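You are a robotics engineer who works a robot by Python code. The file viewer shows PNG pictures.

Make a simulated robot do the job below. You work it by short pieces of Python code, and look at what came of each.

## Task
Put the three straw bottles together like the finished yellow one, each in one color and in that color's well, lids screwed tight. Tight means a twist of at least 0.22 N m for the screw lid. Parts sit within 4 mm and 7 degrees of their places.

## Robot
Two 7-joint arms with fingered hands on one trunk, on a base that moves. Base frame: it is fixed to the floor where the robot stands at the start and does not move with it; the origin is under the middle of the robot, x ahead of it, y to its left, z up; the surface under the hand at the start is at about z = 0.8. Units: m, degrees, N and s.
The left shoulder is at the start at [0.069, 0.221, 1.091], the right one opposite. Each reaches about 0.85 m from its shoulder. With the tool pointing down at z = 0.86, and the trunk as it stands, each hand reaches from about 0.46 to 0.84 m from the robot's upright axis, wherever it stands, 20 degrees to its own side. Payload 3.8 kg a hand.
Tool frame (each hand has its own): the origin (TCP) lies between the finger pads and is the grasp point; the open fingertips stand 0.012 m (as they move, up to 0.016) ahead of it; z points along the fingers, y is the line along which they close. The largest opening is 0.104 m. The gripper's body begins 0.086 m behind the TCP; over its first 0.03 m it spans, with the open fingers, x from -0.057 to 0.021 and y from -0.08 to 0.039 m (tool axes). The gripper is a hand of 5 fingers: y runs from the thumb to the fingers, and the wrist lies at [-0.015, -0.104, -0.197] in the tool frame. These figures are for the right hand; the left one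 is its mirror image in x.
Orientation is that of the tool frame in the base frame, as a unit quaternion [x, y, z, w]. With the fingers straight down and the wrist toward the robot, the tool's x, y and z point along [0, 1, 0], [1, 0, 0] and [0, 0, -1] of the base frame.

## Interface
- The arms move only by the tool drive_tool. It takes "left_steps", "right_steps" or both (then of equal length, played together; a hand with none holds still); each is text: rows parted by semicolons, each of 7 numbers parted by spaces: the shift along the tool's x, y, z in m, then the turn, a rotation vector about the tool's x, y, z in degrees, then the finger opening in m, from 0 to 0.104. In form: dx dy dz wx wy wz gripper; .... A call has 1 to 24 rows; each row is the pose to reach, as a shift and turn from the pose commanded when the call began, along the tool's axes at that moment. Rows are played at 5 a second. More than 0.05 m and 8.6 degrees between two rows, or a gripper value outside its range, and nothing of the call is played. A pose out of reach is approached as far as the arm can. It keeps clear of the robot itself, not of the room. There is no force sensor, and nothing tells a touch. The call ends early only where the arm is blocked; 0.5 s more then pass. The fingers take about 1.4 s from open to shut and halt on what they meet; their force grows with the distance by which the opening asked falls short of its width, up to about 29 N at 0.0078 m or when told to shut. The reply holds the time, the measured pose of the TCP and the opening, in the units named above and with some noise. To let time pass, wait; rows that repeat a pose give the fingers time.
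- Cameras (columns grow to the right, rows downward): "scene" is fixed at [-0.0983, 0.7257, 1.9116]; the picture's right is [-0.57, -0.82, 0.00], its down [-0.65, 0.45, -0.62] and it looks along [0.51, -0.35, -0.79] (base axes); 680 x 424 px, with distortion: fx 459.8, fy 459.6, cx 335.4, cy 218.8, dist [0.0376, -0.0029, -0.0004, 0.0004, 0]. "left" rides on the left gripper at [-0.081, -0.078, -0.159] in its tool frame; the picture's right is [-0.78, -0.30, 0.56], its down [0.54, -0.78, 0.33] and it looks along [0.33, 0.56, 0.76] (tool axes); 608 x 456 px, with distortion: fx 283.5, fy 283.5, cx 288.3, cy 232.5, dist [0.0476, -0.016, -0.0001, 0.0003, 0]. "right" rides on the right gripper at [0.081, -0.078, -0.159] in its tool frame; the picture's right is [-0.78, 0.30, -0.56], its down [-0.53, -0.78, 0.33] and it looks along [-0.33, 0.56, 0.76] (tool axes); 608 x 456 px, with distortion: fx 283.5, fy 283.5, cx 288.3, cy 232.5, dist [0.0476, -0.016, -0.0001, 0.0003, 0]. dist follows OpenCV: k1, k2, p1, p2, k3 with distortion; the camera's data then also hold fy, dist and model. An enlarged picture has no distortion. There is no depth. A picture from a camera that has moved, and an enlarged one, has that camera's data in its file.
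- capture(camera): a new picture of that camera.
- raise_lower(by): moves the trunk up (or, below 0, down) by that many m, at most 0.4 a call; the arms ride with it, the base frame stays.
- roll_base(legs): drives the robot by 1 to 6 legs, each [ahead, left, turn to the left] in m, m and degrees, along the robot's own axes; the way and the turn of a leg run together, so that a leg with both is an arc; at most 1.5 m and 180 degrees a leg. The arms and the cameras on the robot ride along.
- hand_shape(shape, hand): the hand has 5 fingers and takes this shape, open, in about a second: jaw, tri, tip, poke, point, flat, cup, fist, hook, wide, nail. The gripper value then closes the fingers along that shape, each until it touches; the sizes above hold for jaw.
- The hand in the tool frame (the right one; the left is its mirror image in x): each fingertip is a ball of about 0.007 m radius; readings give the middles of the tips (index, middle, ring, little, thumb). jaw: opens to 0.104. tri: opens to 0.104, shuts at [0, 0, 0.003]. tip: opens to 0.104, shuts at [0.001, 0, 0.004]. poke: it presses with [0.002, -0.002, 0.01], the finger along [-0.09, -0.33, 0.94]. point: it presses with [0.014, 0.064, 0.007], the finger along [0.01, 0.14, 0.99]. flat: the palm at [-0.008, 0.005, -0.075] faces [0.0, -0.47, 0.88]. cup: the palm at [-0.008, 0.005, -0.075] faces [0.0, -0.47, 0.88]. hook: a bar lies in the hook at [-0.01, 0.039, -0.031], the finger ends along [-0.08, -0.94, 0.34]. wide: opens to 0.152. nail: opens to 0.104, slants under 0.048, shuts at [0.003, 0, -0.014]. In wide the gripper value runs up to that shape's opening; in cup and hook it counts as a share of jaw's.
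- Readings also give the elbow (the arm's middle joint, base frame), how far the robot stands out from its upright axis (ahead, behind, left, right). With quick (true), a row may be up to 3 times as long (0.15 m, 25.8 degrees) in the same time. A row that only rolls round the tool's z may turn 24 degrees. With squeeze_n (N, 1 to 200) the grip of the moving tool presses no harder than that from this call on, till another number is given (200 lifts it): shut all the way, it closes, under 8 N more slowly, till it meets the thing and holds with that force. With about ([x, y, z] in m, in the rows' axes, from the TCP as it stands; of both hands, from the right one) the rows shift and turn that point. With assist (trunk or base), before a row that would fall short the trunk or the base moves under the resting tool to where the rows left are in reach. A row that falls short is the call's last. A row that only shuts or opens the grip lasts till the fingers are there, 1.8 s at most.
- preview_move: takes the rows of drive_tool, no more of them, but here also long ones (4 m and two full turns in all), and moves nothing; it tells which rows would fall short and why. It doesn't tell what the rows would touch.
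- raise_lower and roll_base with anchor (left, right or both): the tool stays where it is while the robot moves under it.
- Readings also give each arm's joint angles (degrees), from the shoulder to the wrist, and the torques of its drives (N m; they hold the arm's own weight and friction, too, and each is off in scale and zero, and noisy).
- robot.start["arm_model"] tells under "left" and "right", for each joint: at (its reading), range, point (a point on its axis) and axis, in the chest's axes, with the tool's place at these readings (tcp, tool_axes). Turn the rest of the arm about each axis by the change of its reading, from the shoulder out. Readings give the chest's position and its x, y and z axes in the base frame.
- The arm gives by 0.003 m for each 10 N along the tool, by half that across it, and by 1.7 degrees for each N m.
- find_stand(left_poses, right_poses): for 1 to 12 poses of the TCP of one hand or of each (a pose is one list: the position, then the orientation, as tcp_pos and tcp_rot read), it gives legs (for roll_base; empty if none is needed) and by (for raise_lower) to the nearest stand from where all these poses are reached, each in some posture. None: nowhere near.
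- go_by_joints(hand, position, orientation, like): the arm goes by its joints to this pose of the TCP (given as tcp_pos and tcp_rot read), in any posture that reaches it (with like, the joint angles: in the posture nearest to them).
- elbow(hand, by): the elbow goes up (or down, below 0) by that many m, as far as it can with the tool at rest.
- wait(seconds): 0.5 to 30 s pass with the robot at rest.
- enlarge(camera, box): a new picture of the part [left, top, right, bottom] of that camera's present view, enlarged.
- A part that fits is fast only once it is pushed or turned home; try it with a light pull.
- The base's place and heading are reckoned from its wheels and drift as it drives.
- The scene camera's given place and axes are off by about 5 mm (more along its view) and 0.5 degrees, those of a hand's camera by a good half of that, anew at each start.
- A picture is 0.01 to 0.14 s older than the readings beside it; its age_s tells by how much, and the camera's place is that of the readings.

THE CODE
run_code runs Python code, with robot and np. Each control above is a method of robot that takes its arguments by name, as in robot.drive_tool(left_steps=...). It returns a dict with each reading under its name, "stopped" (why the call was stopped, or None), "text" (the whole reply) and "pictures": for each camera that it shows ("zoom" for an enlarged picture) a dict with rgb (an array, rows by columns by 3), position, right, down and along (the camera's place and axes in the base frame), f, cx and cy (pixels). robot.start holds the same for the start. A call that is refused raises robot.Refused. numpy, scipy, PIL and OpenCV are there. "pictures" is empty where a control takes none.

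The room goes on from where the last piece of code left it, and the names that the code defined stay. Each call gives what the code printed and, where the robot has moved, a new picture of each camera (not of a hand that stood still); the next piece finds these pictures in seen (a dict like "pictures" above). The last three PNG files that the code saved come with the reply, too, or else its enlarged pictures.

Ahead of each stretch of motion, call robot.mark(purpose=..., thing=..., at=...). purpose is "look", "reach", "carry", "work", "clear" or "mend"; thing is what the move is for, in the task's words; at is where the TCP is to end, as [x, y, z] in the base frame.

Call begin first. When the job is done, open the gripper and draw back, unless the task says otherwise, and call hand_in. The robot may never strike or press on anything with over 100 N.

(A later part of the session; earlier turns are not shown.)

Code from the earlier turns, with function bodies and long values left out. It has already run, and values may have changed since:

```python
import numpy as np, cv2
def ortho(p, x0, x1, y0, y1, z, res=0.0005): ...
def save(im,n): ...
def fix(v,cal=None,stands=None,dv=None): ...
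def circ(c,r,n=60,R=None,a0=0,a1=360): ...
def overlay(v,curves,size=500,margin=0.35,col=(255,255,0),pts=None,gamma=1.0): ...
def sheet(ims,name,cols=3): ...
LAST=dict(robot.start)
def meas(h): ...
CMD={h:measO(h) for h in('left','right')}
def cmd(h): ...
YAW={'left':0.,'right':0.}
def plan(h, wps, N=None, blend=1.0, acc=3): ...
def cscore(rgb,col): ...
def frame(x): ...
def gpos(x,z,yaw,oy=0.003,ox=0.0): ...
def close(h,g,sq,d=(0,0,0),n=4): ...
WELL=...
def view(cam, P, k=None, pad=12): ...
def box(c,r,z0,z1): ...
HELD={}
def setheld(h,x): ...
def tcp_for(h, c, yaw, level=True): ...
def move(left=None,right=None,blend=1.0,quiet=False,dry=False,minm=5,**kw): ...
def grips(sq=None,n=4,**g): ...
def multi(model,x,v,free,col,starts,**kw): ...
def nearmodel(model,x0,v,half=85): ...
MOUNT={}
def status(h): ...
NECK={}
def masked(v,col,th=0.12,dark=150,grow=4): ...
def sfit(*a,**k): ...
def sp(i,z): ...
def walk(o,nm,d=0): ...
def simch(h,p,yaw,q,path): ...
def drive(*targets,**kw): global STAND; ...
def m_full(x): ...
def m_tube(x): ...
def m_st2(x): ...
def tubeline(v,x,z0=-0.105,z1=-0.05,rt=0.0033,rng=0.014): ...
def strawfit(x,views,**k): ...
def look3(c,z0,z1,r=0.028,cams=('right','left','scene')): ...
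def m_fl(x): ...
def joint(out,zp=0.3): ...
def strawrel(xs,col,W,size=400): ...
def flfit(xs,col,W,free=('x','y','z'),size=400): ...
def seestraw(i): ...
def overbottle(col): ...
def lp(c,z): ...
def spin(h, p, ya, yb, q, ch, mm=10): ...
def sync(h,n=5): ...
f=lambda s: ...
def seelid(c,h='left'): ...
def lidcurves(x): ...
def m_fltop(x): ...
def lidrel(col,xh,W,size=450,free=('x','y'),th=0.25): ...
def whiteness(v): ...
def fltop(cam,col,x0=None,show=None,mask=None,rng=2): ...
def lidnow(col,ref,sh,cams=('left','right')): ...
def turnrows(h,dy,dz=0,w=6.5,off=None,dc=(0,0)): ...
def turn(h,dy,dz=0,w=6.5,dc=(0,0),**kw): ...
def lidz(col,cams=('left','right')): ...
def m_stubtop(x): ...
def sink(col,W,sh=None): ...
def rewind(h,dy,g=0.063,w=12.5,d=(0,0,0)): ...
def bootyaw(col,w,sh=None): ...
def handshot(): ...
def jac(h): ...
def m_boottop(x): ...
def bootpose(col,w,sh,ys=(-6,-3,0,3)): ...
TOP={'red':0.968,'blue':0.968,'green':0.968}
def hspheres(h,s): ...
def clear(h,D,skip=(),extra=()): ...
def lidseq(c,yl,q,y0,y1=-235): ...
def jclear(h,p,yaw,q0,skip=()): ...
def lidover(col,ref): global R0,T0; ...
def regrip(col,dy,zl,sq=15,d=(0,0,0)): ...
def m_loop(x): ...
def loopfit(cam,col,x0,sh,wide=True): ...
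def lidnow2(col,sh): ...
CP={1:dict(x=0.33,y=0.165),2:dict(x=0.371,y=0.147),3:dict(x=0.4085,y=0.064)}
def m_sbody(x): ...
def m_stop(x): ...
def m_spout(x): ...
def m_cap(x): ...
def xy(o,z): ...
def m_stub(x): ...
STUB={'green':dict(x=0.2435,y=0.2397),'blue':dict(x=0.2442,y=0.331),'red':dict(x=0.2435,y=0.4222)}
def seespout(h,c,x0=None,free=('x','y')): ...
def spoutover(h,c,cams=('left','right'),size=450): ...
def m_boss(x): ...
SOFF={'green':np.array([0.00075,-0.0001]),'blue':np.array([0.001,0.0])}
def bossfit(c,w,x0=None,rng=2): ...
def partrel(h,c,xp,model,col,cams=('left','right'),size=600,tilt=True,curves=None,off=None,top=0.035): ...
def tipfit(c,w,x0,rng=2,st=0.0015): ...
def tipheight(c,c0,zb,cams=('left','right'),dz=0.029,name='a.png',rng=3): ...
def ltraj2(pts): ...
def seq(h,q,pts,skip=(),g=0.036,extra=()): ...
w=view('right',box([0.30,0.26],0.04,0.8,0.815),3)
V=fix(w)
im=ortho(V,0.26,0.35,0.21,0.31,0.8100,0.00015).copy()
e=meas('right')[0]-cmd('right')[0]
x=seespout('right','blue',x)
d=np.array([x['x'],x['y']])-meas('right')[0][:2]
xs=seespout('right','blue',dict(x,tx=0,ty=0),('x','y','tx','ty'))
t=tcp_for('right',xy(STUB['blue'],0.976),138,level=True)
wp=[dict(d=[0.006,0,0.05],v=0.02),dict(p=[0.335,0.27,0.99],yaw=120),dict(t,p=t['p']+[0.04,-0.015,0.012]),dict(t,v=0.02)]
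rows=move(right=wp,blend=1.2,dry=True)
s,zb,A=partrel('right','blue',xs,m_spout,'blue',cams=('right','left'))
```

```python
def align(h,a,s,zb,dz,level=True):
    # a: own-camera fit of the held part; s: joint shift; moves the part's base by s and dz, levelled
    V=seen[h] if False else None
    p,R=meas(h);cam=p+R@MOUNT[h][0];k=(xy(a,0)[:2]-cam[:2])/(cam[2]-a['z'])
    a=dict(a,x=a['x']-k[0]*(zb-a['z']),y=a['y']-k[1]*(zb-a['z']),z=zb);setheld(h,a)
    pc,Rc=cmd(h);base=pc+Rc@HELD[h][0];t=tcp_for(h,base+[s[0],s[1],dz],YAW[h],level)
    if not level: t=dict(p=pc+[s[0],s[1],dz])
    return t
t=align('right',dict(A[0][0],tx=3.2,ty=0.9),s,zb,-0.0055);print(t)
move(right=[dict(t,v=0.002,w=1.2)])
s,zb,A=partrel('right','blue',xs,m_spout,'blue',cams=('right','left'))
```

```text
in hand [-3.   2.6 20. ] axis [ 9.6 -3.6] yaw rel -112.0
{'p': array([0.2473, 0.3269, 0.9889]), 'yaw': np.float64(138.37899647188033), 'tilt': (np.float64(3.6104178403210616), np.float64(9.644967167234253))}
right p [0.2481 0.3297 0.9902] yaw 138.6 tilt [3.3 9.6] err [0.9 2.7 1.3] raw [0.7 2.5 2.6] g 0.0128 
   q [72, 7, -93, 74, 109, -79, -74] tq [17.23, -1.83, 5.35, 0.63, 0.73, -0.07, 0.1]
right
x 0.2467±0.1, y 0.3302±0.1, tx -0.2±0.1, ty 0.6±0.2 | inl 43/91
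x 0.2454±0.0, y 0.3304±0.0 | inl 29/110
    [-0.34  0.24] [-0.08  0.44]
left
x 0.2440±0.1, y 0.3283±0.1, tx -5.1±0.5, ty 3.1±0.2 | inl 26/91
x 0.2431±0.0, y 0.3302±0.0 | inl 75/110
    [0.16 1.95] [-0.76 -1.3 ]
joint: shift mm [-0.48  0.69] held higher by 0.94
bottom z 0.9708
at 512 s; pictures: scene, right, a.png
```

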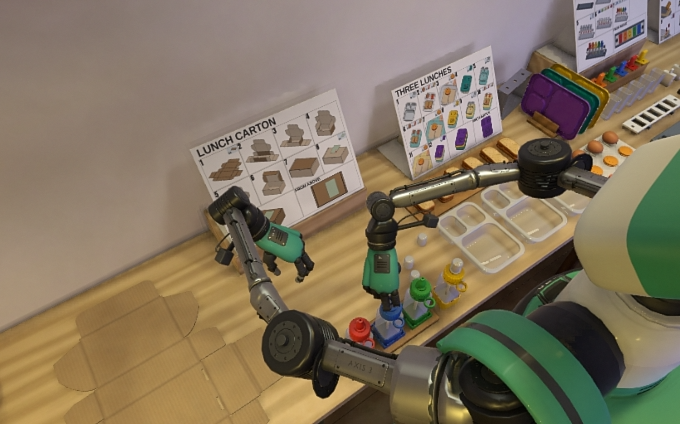

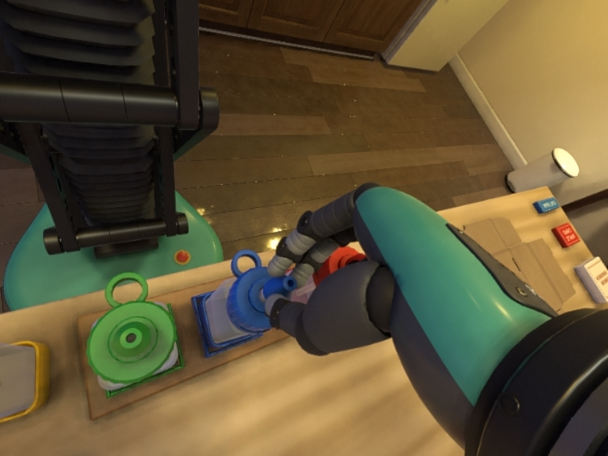

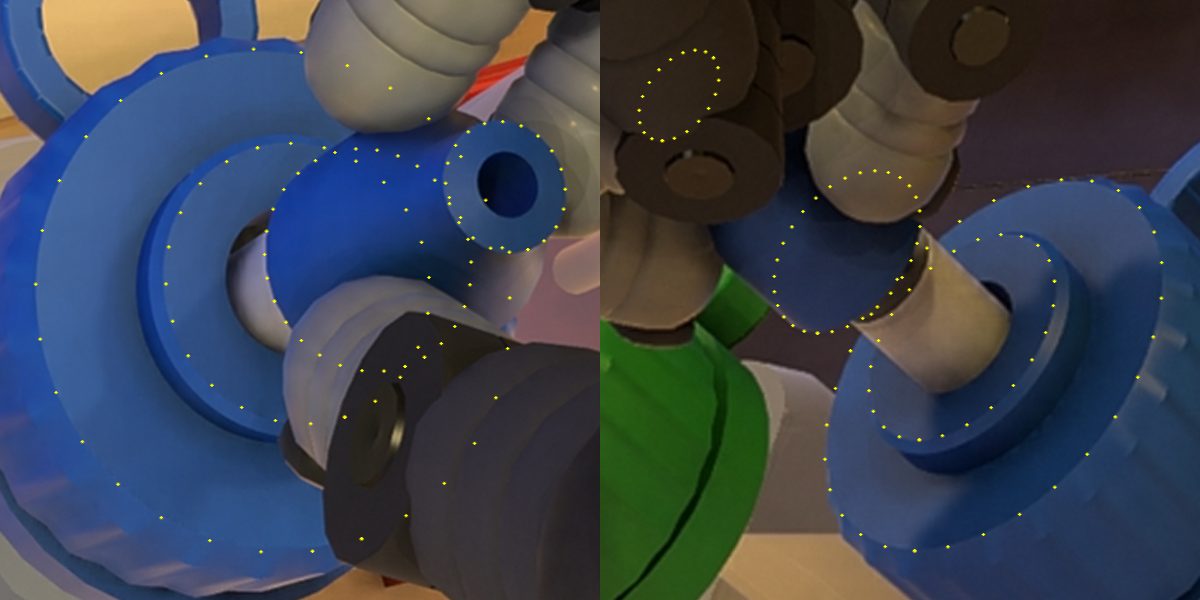

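```python
robot.mark(purpose='work',thing='push the blue spout on',at=[0.247,0.33,0.97])
move(right=[dict(d=[-0.0004,0.0005,-0.0015],v=0.002),dict(d=[0,0,-0.0215],v=0.003)])
print(LAST['right_fingertips'])
h=tipheight('blue',[0.244,0.3305],0.9533,dz=0.029,cams=('right','left'))
```

```text
right p [0.2476 0.3309 0.9712] yaw 139.1 tilt [3.2 9.5] err [0.8 3.5 5.3] raw [-0.1  3.2  7. ] g 0.0159 
   q [70, 5, -93, 71, 108, -78, -76] tq [13.4, -1.16, 2.5, -0.28, -0.11, 0.29, -0.04]
[[0.0087, 0.012, 0.0027], [-0.0091, 0.0125, 0.0027], [-0.0249, -0.0052, -0.0647], [-0.0373, -0.0048, -0.0697], [0.0006, -0.0119, 0.0025]]
x 0.2453±0.0, y 0.3310±0.0 | inl 27/110
x 0.2468±0.0, y 0.3304±0.0 | inl 35/52
right [-1.44  0.65] [-0.1   0.52]
x 0.2423±0.0, y 0.3279±0.1 | inl 41/110
x 0.2435±0.1, y 0.3283±0.1 | inl 14/52
left [-1.23 -0.36] [-0.79 -1.36]
joint: shift mm [-1.14  0.33] held higher by -0.44
blue tip above boss 28.6 mm
at 515 s; pictures: scene, right, a.png
```

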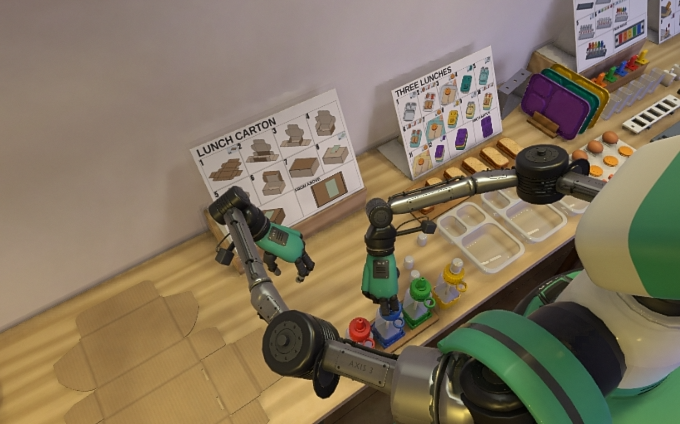

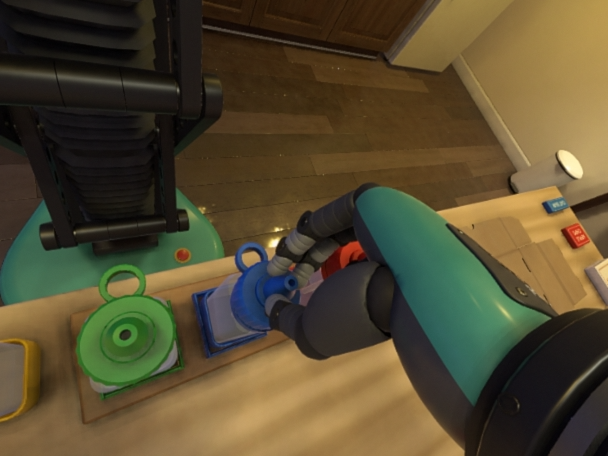

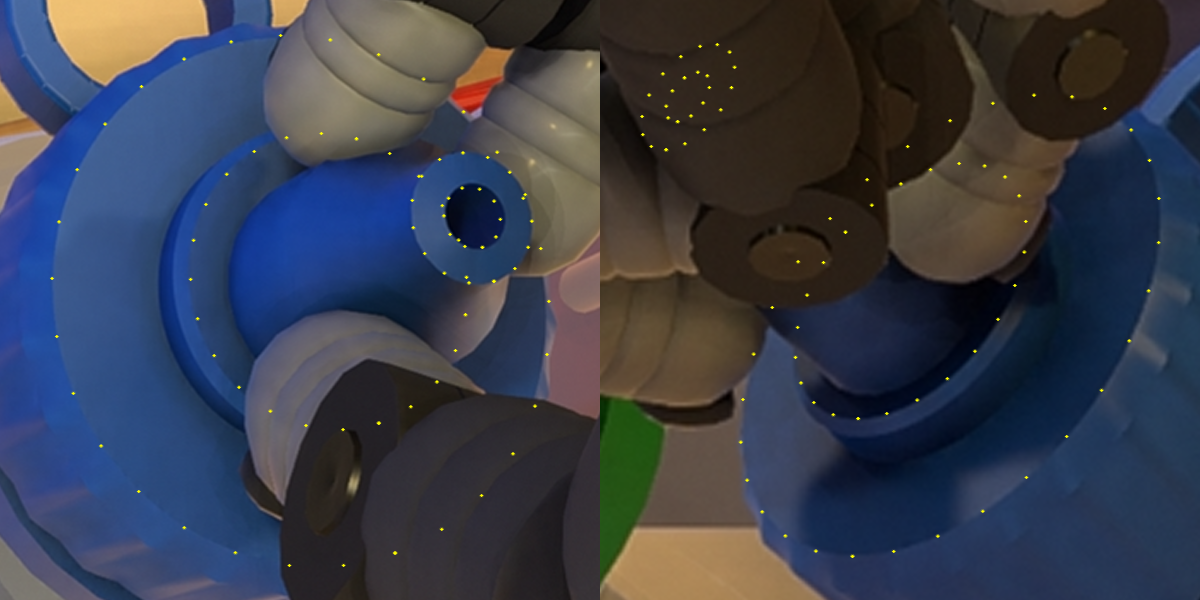

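```python
robot.mark(purpose='clear',thing='blue spout',at=[0.27,0.31,1.025])
move(right=[dict(d=[0,0,0.004],v=0.003)],quiet=True)
grips(right=0.034,n=2)
TOP['blue']=0.982
wp=[dict(d=[0,0,0.042],v=0.016),dict(p=[0.285,0.29,1.025],yaw=120,tilt=(0,0),g=0.04)]
move(right=wp)
h=tipheight('blue',[0.244,0.3305],0.9533,dz=0.028,cams=('right','left'))
```

```text
right p [0.2473 0.3298 0.9714] yaw 139.6 tilt [3.3 9.7] err [0.5 2.4 1.5] raw [1.6 2.9 1. ] g 0.0338 
   q [70, 5, -93, 71, 108, -78, -76] tq [17.56, -1.35, 5.33, 0.81, 0.73, -0.17, 0.17]
right p [0.287  0.2921 1.0266] yaw 120.1 tilt [-0.2 -0.2] err [2.  2.1 1.6] raw [0.  1.7 0.7] g 0.0388 
   q [73, 25, -89, 90, 107, -65, -64] tq [17.75, -0.38, 6.06, 0.37, 0.75, 0.13, 0.12]
x 0.2451±0.0, y 0.3320±0.0 | inl 68/110
x 0.2463±0.0, y 0.3318±0.0 | inl 34/52
right [-1.17  0.18] [-0.04  0.73]
x 0.2410±0.0, y 0.3296±0.0 | inl 73/110
x 0.2422±0.1, y 0.3302±0.1 | inl 35/52
left [-1.2  -0.53] [-0.8  -1.36]
joint: shift mm [-1.05 -0.08] held higher by -0.31
blue tip above boss 27.7 mm
at 520 s; pictures: scene, right, a.png
```

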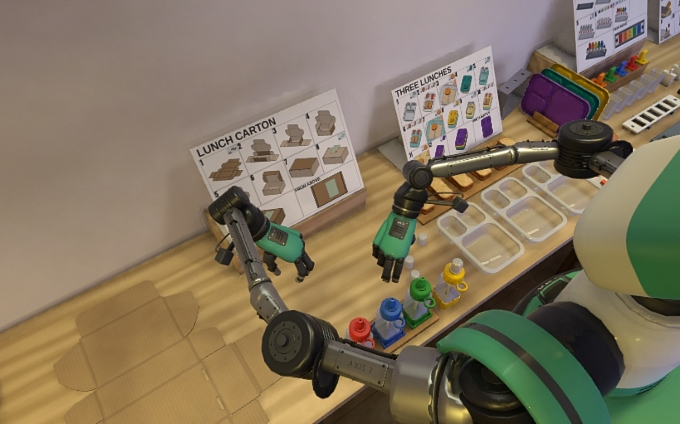

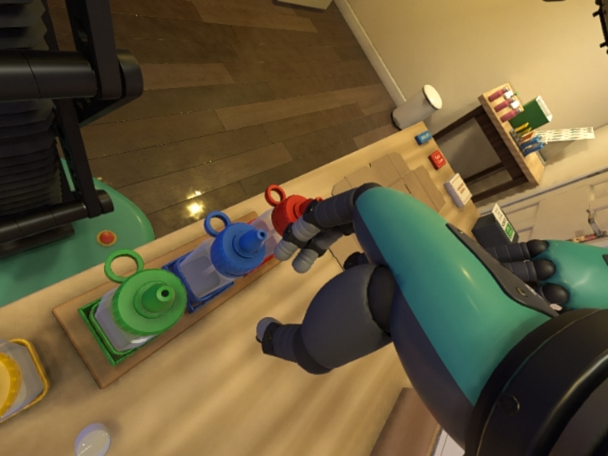

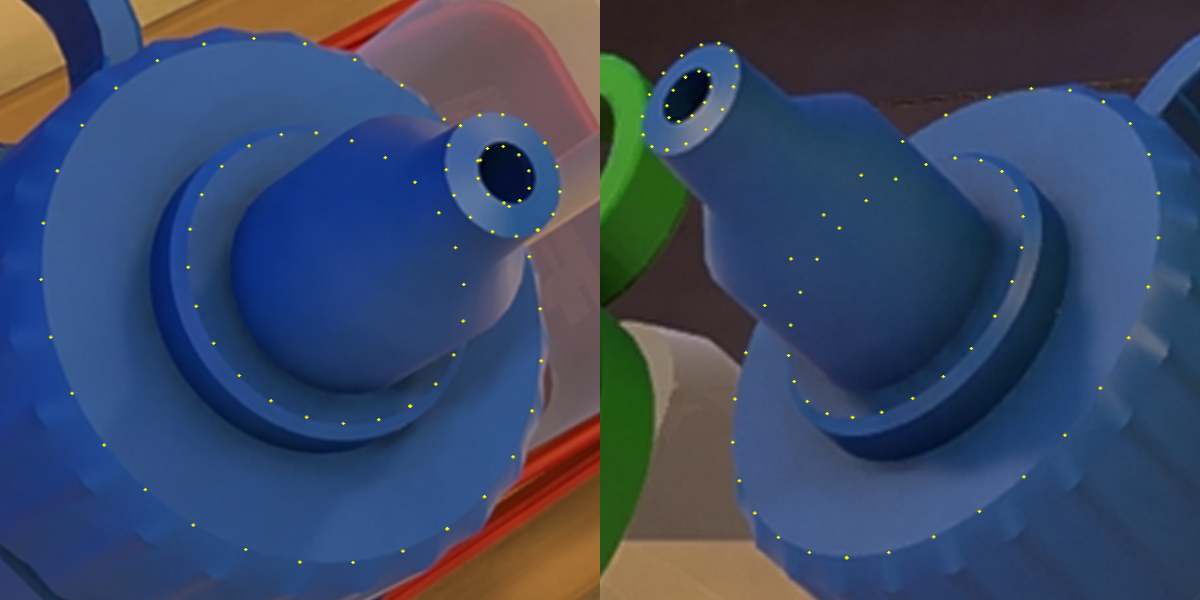

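```python
CMD['right']=(CMD['right'][0]+np.array([0.0006,0.0025,0.001]),CMD['right'][1])
SOFF.update(red=np.array([-0.0001,0.0005]),green=np.array([0.0011,-0.0001]),blue=np.array([0.001,0.0001]))
for c in STUB: STUB[c].update(x=NECK[c]['x']+SOFF[c][0],y=NECK[c]['y'])
def seecap(h,x0,free=('x','y')):
    v=view(h,box([x0['x'],x0['y']],0.02,x0['z'],x0['z']+0.035),5);sh=[];m=masked(v,'yellow',th=9,dark=45,grow=2)
    x=sfit(m_cap,x0,[m],['x','y'],'clear',(0.003,0.0015,0.0008))
    x=sfit(m_cap,x,[m],list(free),'clear',(0.0008,0.0004),show=sh,size=450);sheet(sh,'a.png')
    print('part-TCP',((np.array([x['x'],x['y']])-meas(h)[0][:2])*1e3).round(1));return x
robot.mark(purpose='reach',thing='first clear cap',at=[0.37,0.147,0.826])
o=CP[2];wp=[dict(p=[0.36,0.18,0.99],yaw=90,g=0.042),dict(p=xy(o,0.92),yaw=88),dict(p=xy(o,0.872),v=0.025)]
rows=move(right=wp,dry=True);clear('right',rows['right'])
move(right=wp)
x=CP[2]=seecap('right',o)
```

```text
right {'q': [57.8, 35.8, -88.1, 72.3, 107.3, -46.6, -70.6], 'margin': 49, 'j': 2, 'err': 0.0, 'elbow': [0.14, -0.12, 1.21], 'ezmin': 1.21, 'j4': 72, 'step': 5, 'n': 10}
ok True
   clearance [('blue top', (0.034, 0, 10)), ('green top', (0.046, 2, 10)), ('green lid', (0.056, 2, 10))]
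right p [0.3716 0.145  0.872 ] yaw 88.0 tilt [ 0.1 -0.2] err [ 1.7 -2.3 -0. ] raw [ 1.  -3.3 -0.2] g 0.0418 
   q [58, 36, -88, 73, 107, -46, -71] tq [17.15, 1.57, 5.07, 0.32, 0.63, 0.1, 0.13]
x 0.3714±0.0, y 0.1468±0.0 | inl 51/61
x 0.3714±0.0, y 0.1468±0.0 | inl 35/61
part-TCP [-0.2  1.8]
at 522 s; pictures: scene, right, a.png
```

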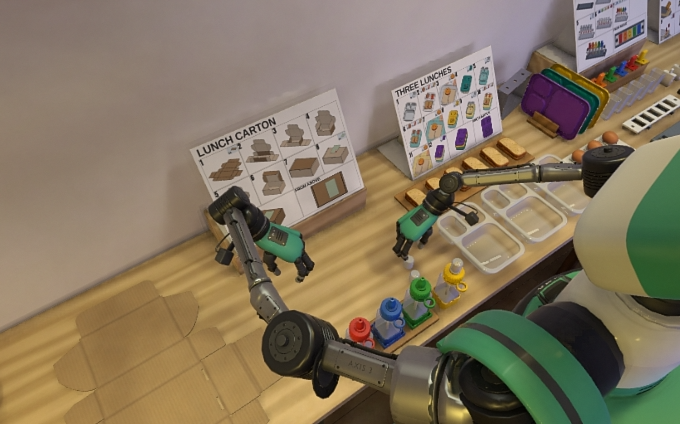

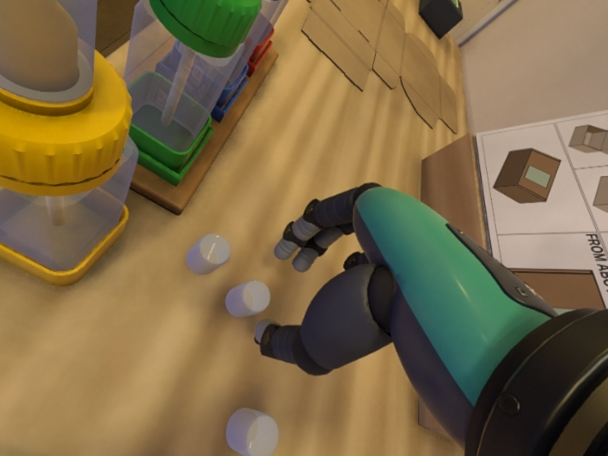

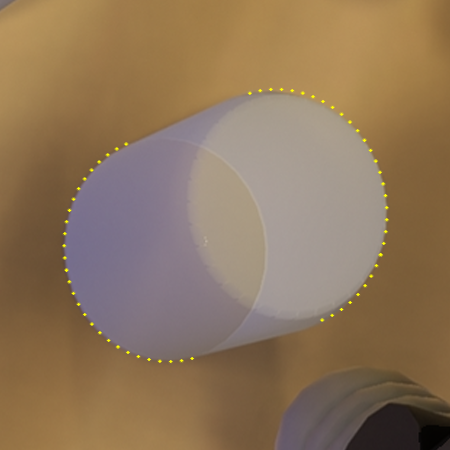

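```python
for k in CP: CP[k].update(r2=0.0124)
x=CP[2];e=meas('right')[0]-cmd('right')[0];e[2]=0
wp=[dict(p=gpos(x,0.8245,88,oy=-0.0005)-0.7*e,v=0.016)];rows=plan('right',wp);clear('right',rows,extra=[('cap1',CP[1]['x'],CP[1]['y'],0.0135,0.833)])
move(right=wp)
x=seecap('right',x);d=np.array([x['x'],x['y']])-meas('right')[0][:2];assert np.linalg.norm(d)<0.004
close('right',0.0,13,d=(d[0]*0.8,d[1]*0.8,0),n=3)
xc=seecap('right',dict(x,tx=0,ty=0),('x','y','tx','ty'));setheld('right',xc)
```

```text
clearance [('cap1', (0.015, 4, 10)), ('yellow cap', (0.047, 4, 0)), ('yellow', (0.048, 4, 0))]
right p [0.3685 0.1475 0.8235] yaw 88.1 tilt [ 0.  -0.1] err [-1.7 -0.4 -1. ] raw [-0.4 -0.4 -0.3] g 0.0418 
   q [53, 31, -86, 63, 108, -46, -78] tq [17.0, 1.77, 4.04, 1.53, 0.56, 0.13, 0.15]
x 0.3692±0.0, y 0.1471±0.0 | inl 54/61
x 0.3692±0.0, y 0.1470±0.0 | inl 32/61
part-TCP [ 0.6 -0.5]
right p [0.3713 0.1475 0.8253] yaw 87.9 tilt [ 0.  -0.2] err [0.6 0.  0.8] raw [1.4 0.7 0. ] g 0.0203 
   q [53, 30, -86, 62, 108, -46, -78] tq [17.04, 1.34, 4.46, 1.51, 0.6, 0.09, 0.15]
   tips [[0.0081, 0.0154, 0.0039], [-0.01, 0.0149, 0.0029], [0.0001, -0.016, 0.002]]
x 0.3717±0.1, y 0.1483±0.1 | inl 30/61
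x 0.3716±0.0, y 0.1478±0.1, tx -3.6±0.2, ty 0.9±0.2 | inl 39/61
part-TCP [0.4 0.3]
in hand [-0.2  0.3 26. ] axis [-0.9  3.6] yaw rel -87.9
at 526 s; pictures: scene, right, a.png
```

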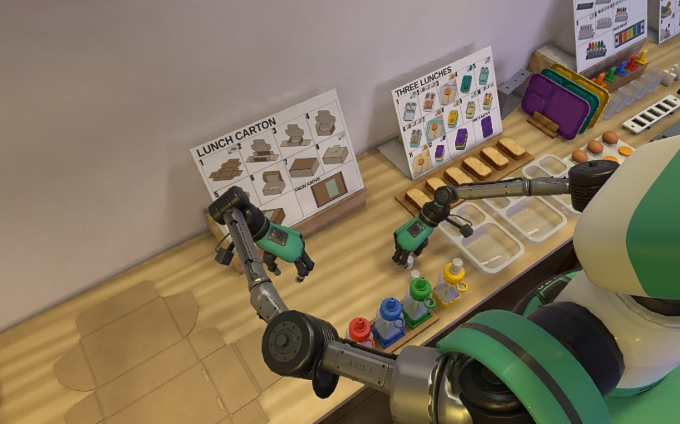

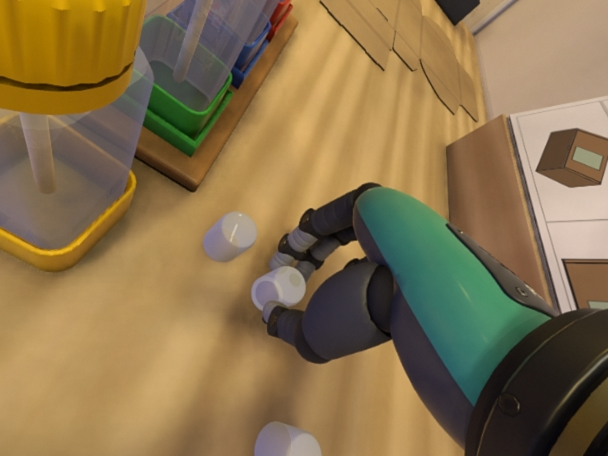

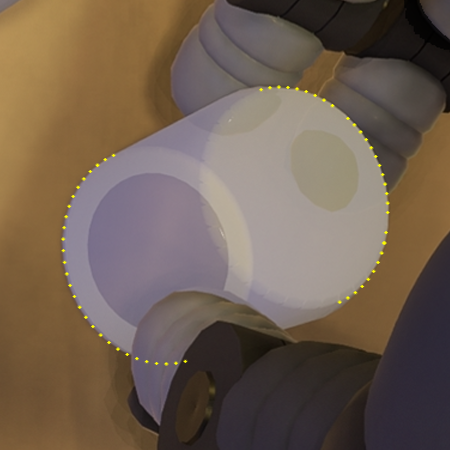

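```python
def m_cap2(x):
    c,R=frame(x);return m_cap(x)+[([circ(c,x['ri'],48,R)],0)]
v=view('right',box([xc['x'],xc['y']],0.02,0.799,0.835),5);sh=[]
xc=sfit(m_cap2,dict(xc,ri=0.0098),[v],['x','y','tx','ty','ri'],'clear',(0.0008,0.0004));setheld('right',xc)
robot.mark(purpose='carry',thing='first clear cap to the red bottle',at=[0.244,0.421,0.98])
t=tcp_for('right',xy(STUB['red'],0.989),82,level=True)
wp=[dict(d=[0.002,0,0.06],v=0.022),dict(p=[0.34,0.2,1.01],yaw=85),dict(t,p=[0.285,0.34,1.03]),dict(t,p=t['p']+[0.008,-0.015,0.01]),dict(t,v=0.015)]
rows=move(right=wp,blend=1.2,dry=True);clear('right',rows['right'],('red top',))
move(right=wp,blend=1.2)
s,zb,A=partrel('right','red',xc,m_cap2,'clear',cams=('right','left'))
```

```text
x 0.3720±0.0, y 0.1482±0.0, tx -2.3±0.1, ty -0.1±0.1, ri 0.0101±0.0 | inl 59/110
in hand [-0.5  0.7 26. ] axis [-0.   2.3] yaw rel -87.9
right {'q': [72.1, 13.1, -95.4, 99.3, 66.2, -44.8, 7.2], 'margin': 36, 'j': 2, 'err': 0.0, 'elbow': [0.2, -0.02, 1.25], 'ezmin': 1.19, 'j4': 63, 'step': 9, 'n': 16}
ok True
   clearance [('blue top', (0.038, 11, 8)), ('yellow cap', (0.049, 0, 0)), ('red lid', (0.05, 15, 10))]
right p [0.2416 0.419  1.0169] yaw 82.2 tilt [-2.1 -0.1] err [-1.7 -0.5  2. ] raw [-0.2  0.4  2.9] g 0.0198 
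   q [74, 13, -96, 100, 67, -44, 8] tq [15.51, -0.7, 6.33, 1.36, -0.05, 0.75, 0.11]
right
x 0.2416±0.0, y 0.4206±0.0, tx -0.3±0.1, ty 1.0±0.1 | inl 60/110
x 0.2438±0.0, y 0.4202±0.0 | inl 45/110
    [2.02 0.13] [0.51 0.4 ]
left
x 0.2398±0.1, y 0.4206±0.0, tx 1.7±0.2, ty -0.0±0.3 | inl 45/110
x 0.2422±0.0, y 0.4201±0.0 | inl 81/110
    [2.22 0.01] [-0.85 -0.97]
joint: shift mm [2.11 0.06] held higher by 0.03
bottom z 0.9910
at 530 s; pictures: scene, right, a.png
```

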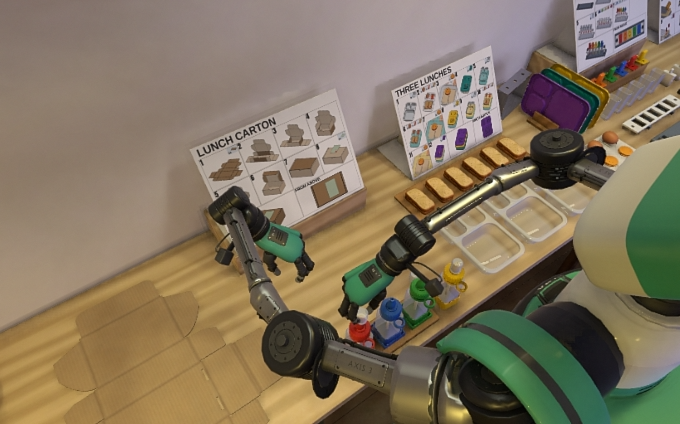

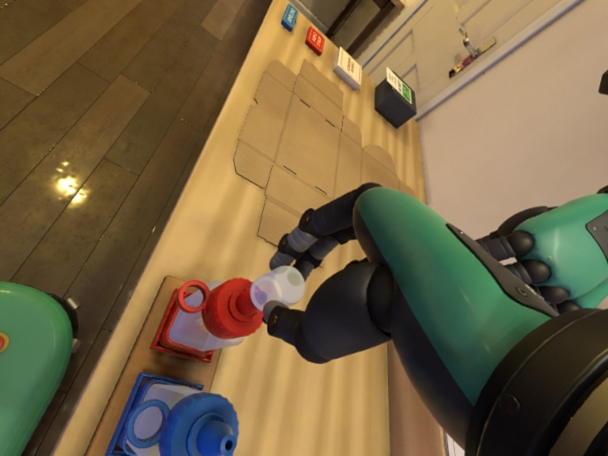

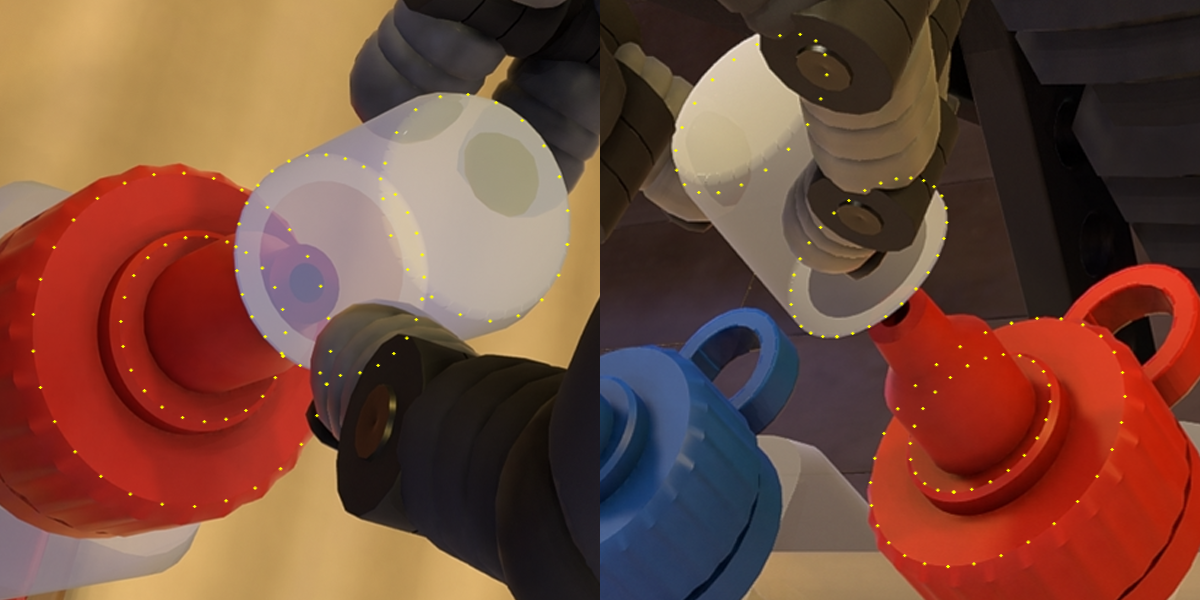

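```python
robot.mark(purpose='work',thing='push the clear cap on the red spout',at=[0.244,0.42,0.979])
move(right=[dict(d=[0.0021,0.0001,-0.008],v=0.005),dict(d=[0,0,-0.012],v=0.006),dict(d=[0,0,-0.0215],v=0.0035)])
print(LAST['right_fingertips'])
s,zb,A=partrel('right','red',xc,m_cap2,'clear',cams=('right','left'))
```

```text
right p [0.2463 0.4194 0.9775] yaw 82.2 tilt [-2.4 -0.3] err [ 0.9 -0.3  4.1] raw [ 0.8 -0.3  5.5] g 0.0199 
   q [70, 12, -98, 96, 65, -40, 6] tq [13.01, 0.26, 2.74, 0.46, -0.18, -0.17, 0.07]
[[0.0081, 0.0154, 0.0039], [-0.0085, 0.015, 0.003], [-0.0246, -0.0041, -0.0647], [-0.0367, -0.0059, -0.0708], [0.0001, -0.016, 0.002]]
right
x 0.2470±0.0, y 0.4213±0.0, tx 1.9±0.3, ty 0.4±0.2 | inl 24/110
x 0.2461±0.0, y 0.4198±0.0 | inl 29/110
    [-0.94 -1.07] [0.51 0.41]
left
x 0.2445±0.0, y 0.4192±0.1, tx -4.2±0.3, ty -3.4±0.4 | inl 26/110
x 0.2421±0.0, y 0.4196±0.0 | inl 41/110
    [-2.51  0.99] [-0.69 -0.81]
joint: shift mm [-1.74 -0.08] held higher by 0.21
bottom z 0.9518
at 535 s; pictures: scene, right, a.png
```

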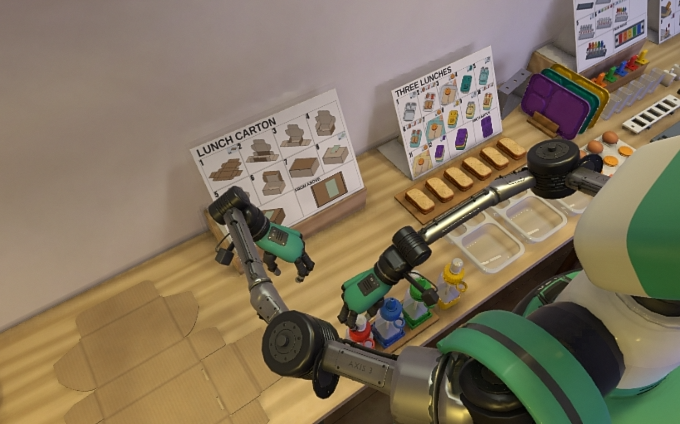

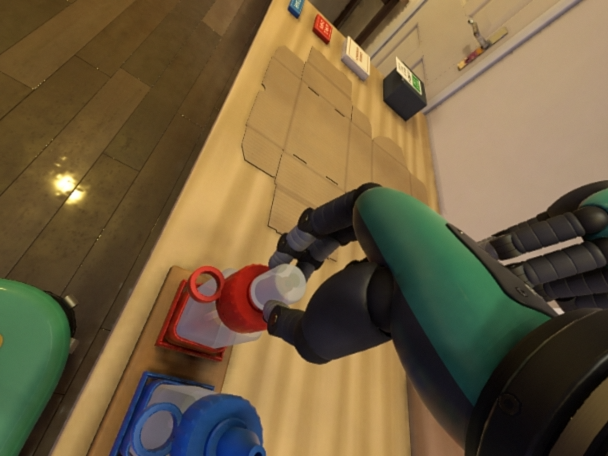

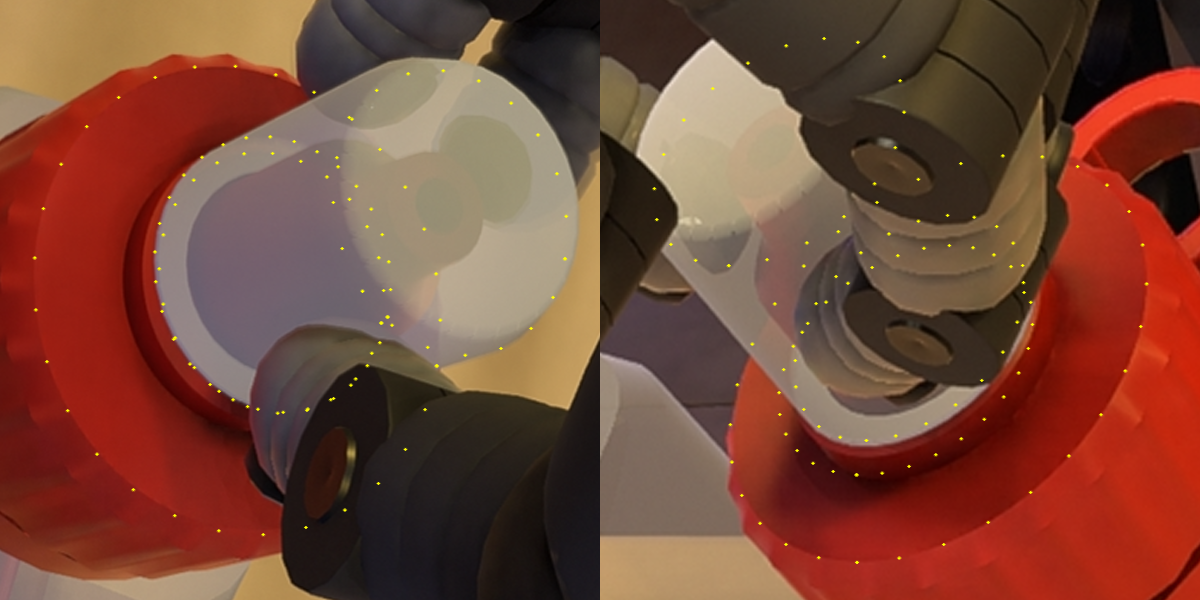

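```python
def capgap(c,c0,zb,cams=('right','left'),name='a.png',rng=3):
    out=[];sh=[]
    mf=lambda x:[([circ(xy(x,x['z']-0.005),0.0228,80)],0)]
    mb=lambda x:[([circ(xy(x,x['z']),0.0133,60)],0),([circ(xy(x,x['z']),0.0101,60)],0)]
    for k in cams:
        w=view(k,box(c0,0.025,zb-0.006,zb)+box(c0,0.014,zb,zb+0.036),6 if k=='scene' else 5)
        m=masked(w,'clear',th=9,dark=45,grow=2);m['_g'][cscore(w['rgb'],c)<0.05]=np.nan
        st=lambda r,s:[dict(x=i*s,y=j*s) for i in range(-r,r+1) for j in range(-r,r+1)]
        b=multi(mf,dict(x=c0[0],y=c0[1],z=zb),m,['x','y'],None,st(rng,0.001),win=(0.0007,0.0004),thr=1.5);b=sfit(mf,b,[m],['x','y'],None,(0.0004,),thr=1.5)
        m2=masked(w,'none' if False else 'clear',th=9,dark=45,grow=2);nm=nearmodel(mb,b,w,75)
        t=multi(nm,b,m2,['x','y'],None,st(2,0.001),win=(0.0007,0.0004),thr=3);t=sfit(nm,t,[m2],['x','y'],None,(0.0004,),thr=3)
        d=np.array([b['x']-t['x'],b['y']-t['y']]);V=fix(w);kk=(xy(t,0)[:2]-V['position'][:2])/(V['position'][2]-zb);out.append((d,kk));print(k,(d*1e3).round(2),kk.round(2))
        sh.append(overlay(w,[it[0][0][::2] for it in mf(b)+nm(t)],600,0.25))
    sheet(sh,name);s=joint(out,0.05);print(c,'gap under cap %.1f mm'%(s[2]*1e3));return s[2]
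capgap('red',[0.244,0.4198],0.9533)
capgap('yellow',[0.2345,0.135],0.9418,cams=('scene','left'),name='b.png')
```

```text
x 0.2466±0.0, y 0.4199±0.0 | inl 43/81
x 0.2468±0.0, y 0.4207±0.0 | inl 40/50
right [-0.27 -0.78] [0.51 0.41]
x 0.2421±0.0, y 0.4197±0.0 | inl 51/81
x 0.2419±0.0, y 0.4200±0.1 | inl 30/50
left [ 0.14 -0.32] [-0.7  -0.82]
joint: shift mm [-0.1  -0.62] held higher by 0.35
red gap under cap 0.4 mm
x 0.2357±0.1, y 0.1354±0.1 | inl 48/81
x 0.2358±0.1, y 0.1350±0.1 | inl 29/50
scene [-0.19  0.31] [ 0.34 -0.61]
x 0.2316±0.1, y 0.1318±0.1 | inl 55/81
x 0.2313±0.1, y 0.1309±0.1 | inl 44/50
left [0.33 0.92] [-0.71 -1.94]
joint: shift mm [-0.02  0.02] held higher by 0.47
yellow gap under cap 0.5 mm
at 535 s; pictures: a.png, b.png
```

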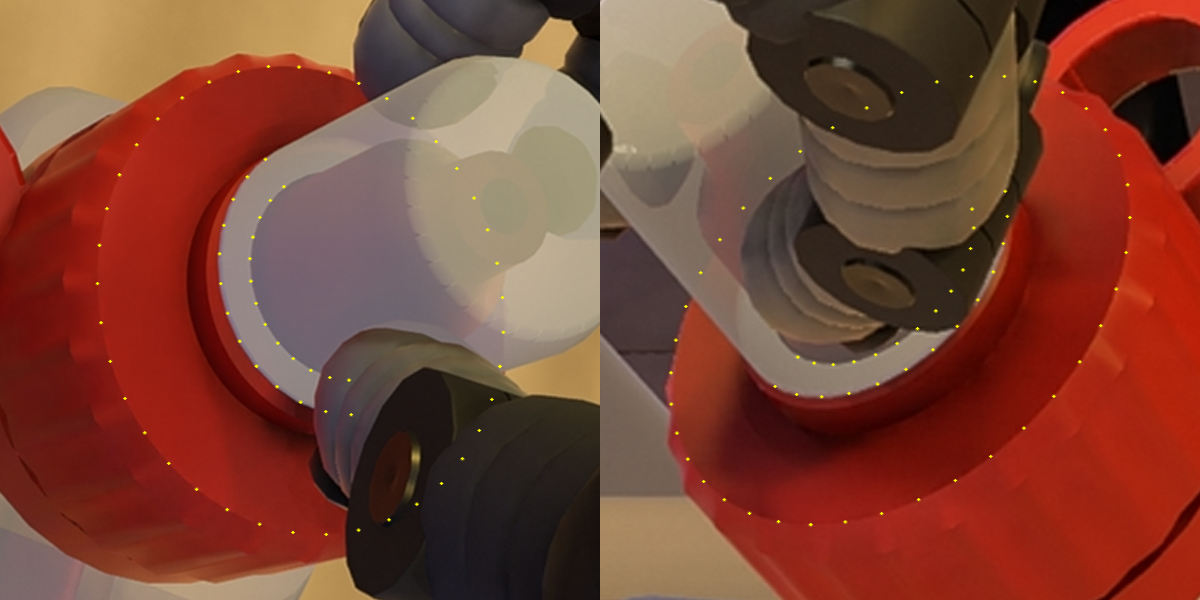

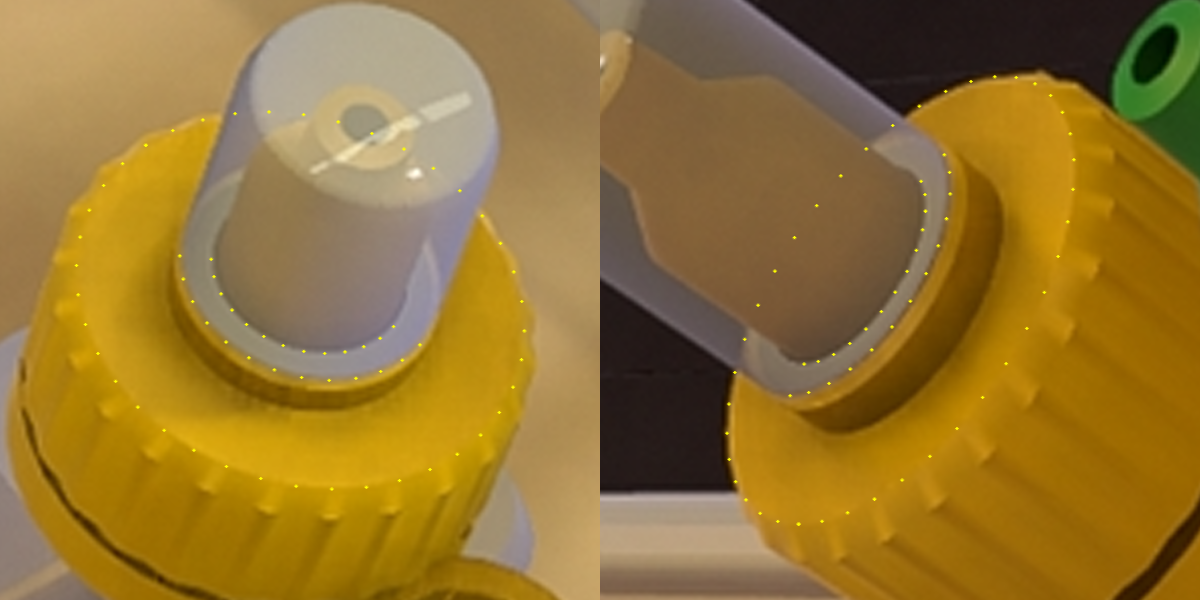

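```python
def stackshot(c,k='left',z0=0.81):
    return view(k,box([NECK[c]['x'],NECK[c]['y']],0.04,z0,0.99),4 if k!='scene' else 6)
w0=stackshot('red')
move(right=[dict(d=[0,0,-0.002],v=0.0015)])
move(right=[dict(d=[0,0,0.0105],v=0.003)])
w1=stackshot('red')
g=capgap('red',[0.244,0.4198],0.9565)
P=[np.array([[0.244,0.42,0.81],[0.244,0.42,0.985]])]
sheet([overlay(w,P,750,0.45) for w in(w0,w1)],'b.png')
```

```text
right p [0.2466 0.4199 0.976 ] yaw 82.2 tilt [-2.5 -0.1] err [1.2 0.3 4.6] raw [ 0.  -0.   4.5] g 0.0195 
   q [69, 12, -99, 95, 64, -40, 6] tq [12.02, -0.84, 2.32, 0.23, 0.07, -0.21, 0.08]
right p [0.2441 0.4202 0.9821] yaw 82.2 tilt [-2.1 -0. ] err [-1.3  0.6  0.1] raw [-0.5  0.9  1.4] g 0.019 
   q [70, 12, -98, 96, 65, -41, 6] tq [16.53, -1.63, 6.41, 1.64, -0.02, 0.68, 0.19]
x 0.2431±0.0, y 0.4214±0.0 | inl 47/81
x 0.2434±0.0, y 0.4222±0.0 | inl 32/50
right [-0.28 -0.81] [0.51 0.41]
x 0.2396±0.0, y 0.4193±0.0 | inl 62/81
x 0.2393±0.0, y 0.4196±0.1 | inl 28/50
left [ 0.29 -0.3 ] [-0.73 -0.83]
joint: shift mm [-0.05 -0.65] held higher by 0.43
red gap under cap 0.4 mm
at 538 s; pictures: scene, right, a.png, b.png
```

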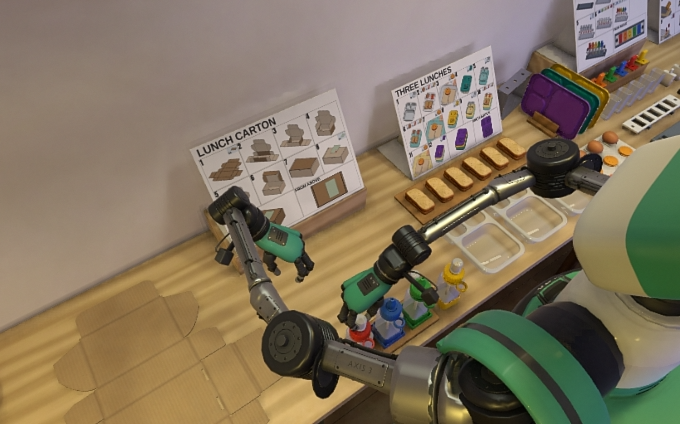

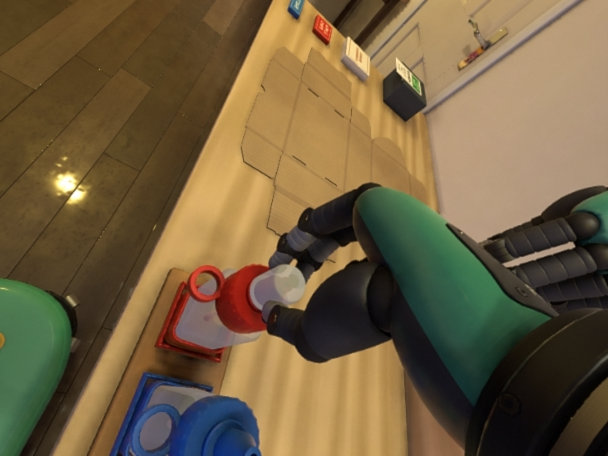

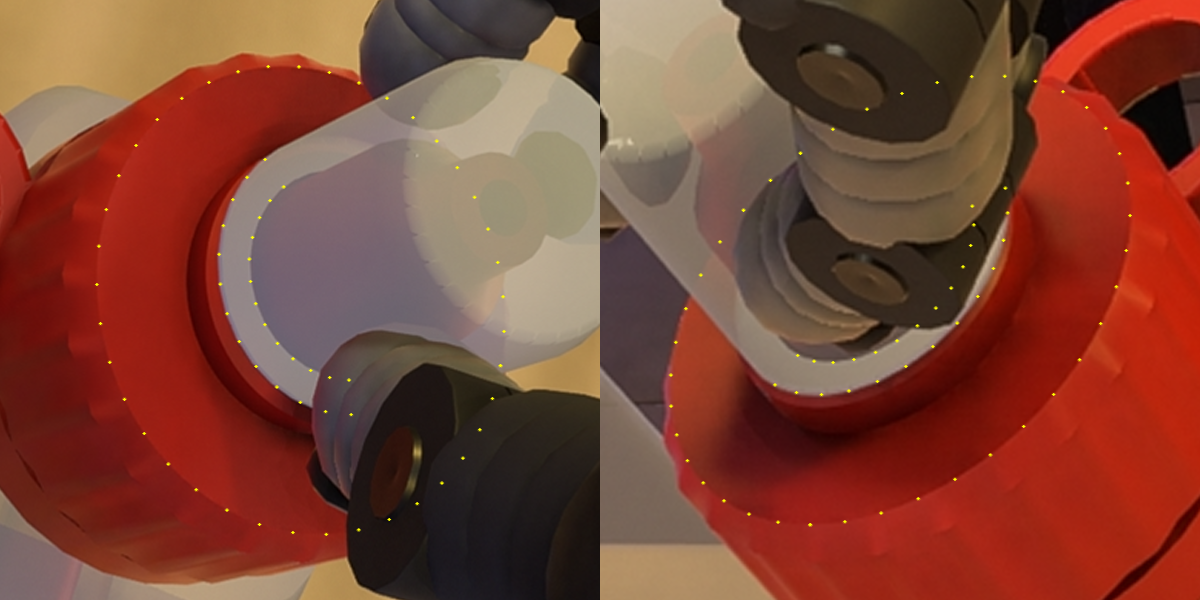

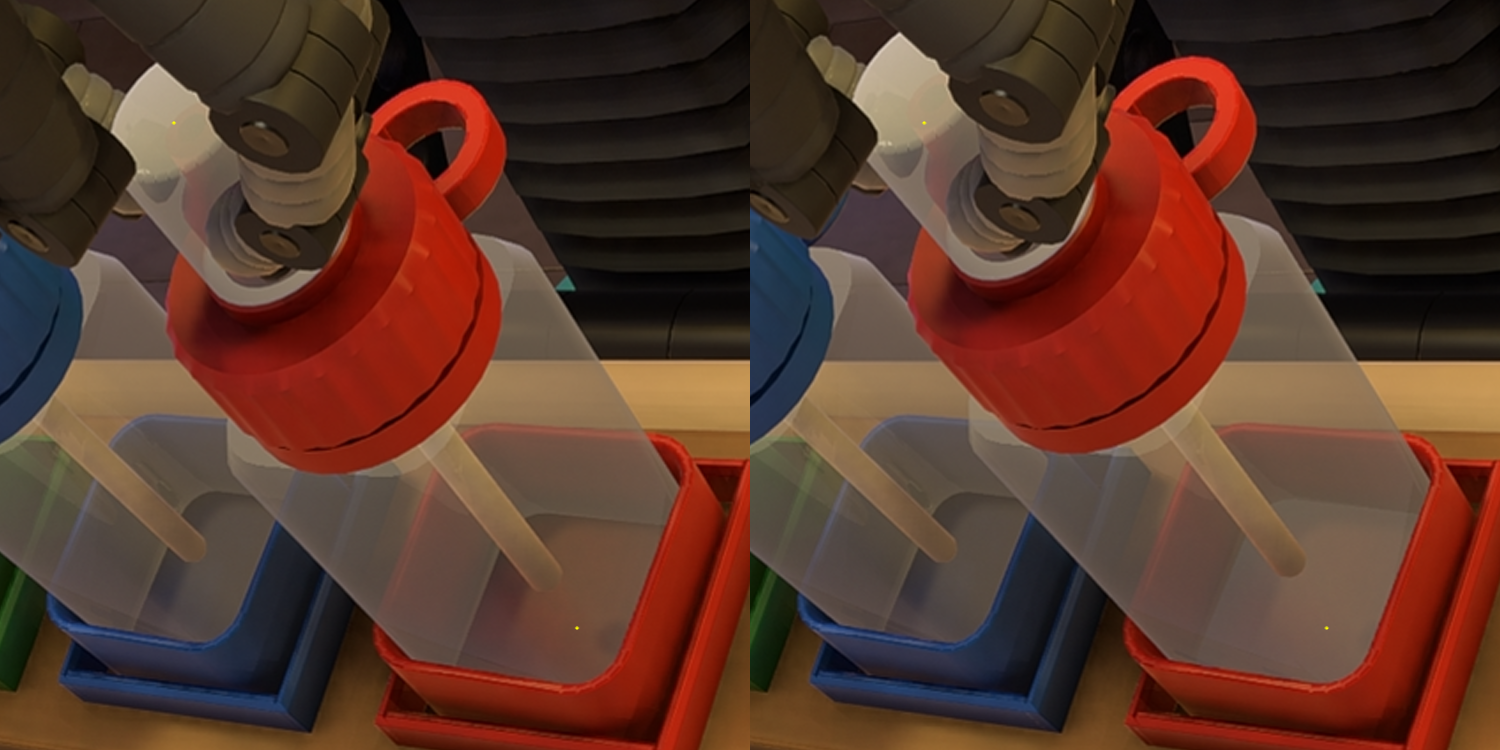

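```python
import inspect
status('right')
```

```text
right p [0.2441 0.4202 0.9821] yaw 82.2 tilt [-2.1 -0. ] err [-1.3  0.6  0.1] raw [-0.5  0.9  1.4] g 0.019 
   q [70, 12, -98, 96, 65, -41, 6] tq [16.53, -1.63, 6.41, 1.64, -0.02, 0.68, 0.19]
at 538 s; pictures: none, as the robot has not moved
```

```python
print(NECK, WELL)
ws=[view('left',box([0.244,0.421],0.04,0.805,0.87),6), view('scene',box([0.244,0.421],0.04,0.805,0.87),6)]
from PIL import Image
ims=[Image.fromarray(w['rgb']) for w in ws]
for i,im in enumerate(ims): print(im.size); im.save('ab'[i]+'.png')
```

```text
{'green': {'z': 0.8145, 'H': 0.1288, 'h': 0.1028543246069602, 'ro': 0.0189, 'ri': 0.0159, 'w': 0.049891860437490214, 'rc': 0.009274249453426359, 'ch': 0.0024279300233312068, 'x': 0.2448, 'y': 0.2392, 'yaw': 0}, 'blue': {'z': 0.8145, 'H': 0.1288, 'h': 0.1028543246069602, 'ro': 0.0189, 'ri': 0.0159, 'w': 0.049891860437490214, 'rc': 0.009274249453426359, 'ch': 0.0024279300233312068, 'x': 0.2442, 'y': 0.331, 'yaw': 0}, 'red': {'z': 0.8145, 'H': 0.1288, 'h': 0.1028543246069602, 'ro': 0.0189, 'ri': 0.0159, 'w': 0.049891860437490214, 'rc': 0.009274249453426359, 'ch': 0.0024279300233312068, 'x': 0.2442, 'y': 0.4212, 'yaw': 0}} {'green': {'x': np.float64(0.24410695377341568), 'y': np.float64(0.2411653165470228), 'z': 0.8106725110156913, 'h': 0.012565054151418436, 'wo': 0.06722879493148687, 'wi': 0.060040249158922226, 'yaw': -0.08757957593662354, 'p': 0.09004157375470766}, 'blue': {'x': np.float64(0.24424458694364734), 'y': np.float64(0.3312067851119841), 'z': 0.8106725110156913, 'h': 0.012565054151418436, 'wo': 0.06722879493148687, 'wi': 0.060040249158922226, 'yaw': -0.08757957593662354, 'p': 0.09004157375470766}, 'red': {'x': np.float64(0.244382220113879), 'y': np.float64(0.4212482536769454), 'z': 0.8106725110156913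, 'h': 0.012565054151418436, 'wo': 0.06722879493148687, 'wi': 0.060040249158922226, 'yaw': -0.08757957593662354, 'p': 0.09004157375470766}}
(641, 590)
(681, 473)
at 538 s; pictures: a.png, b.png
```

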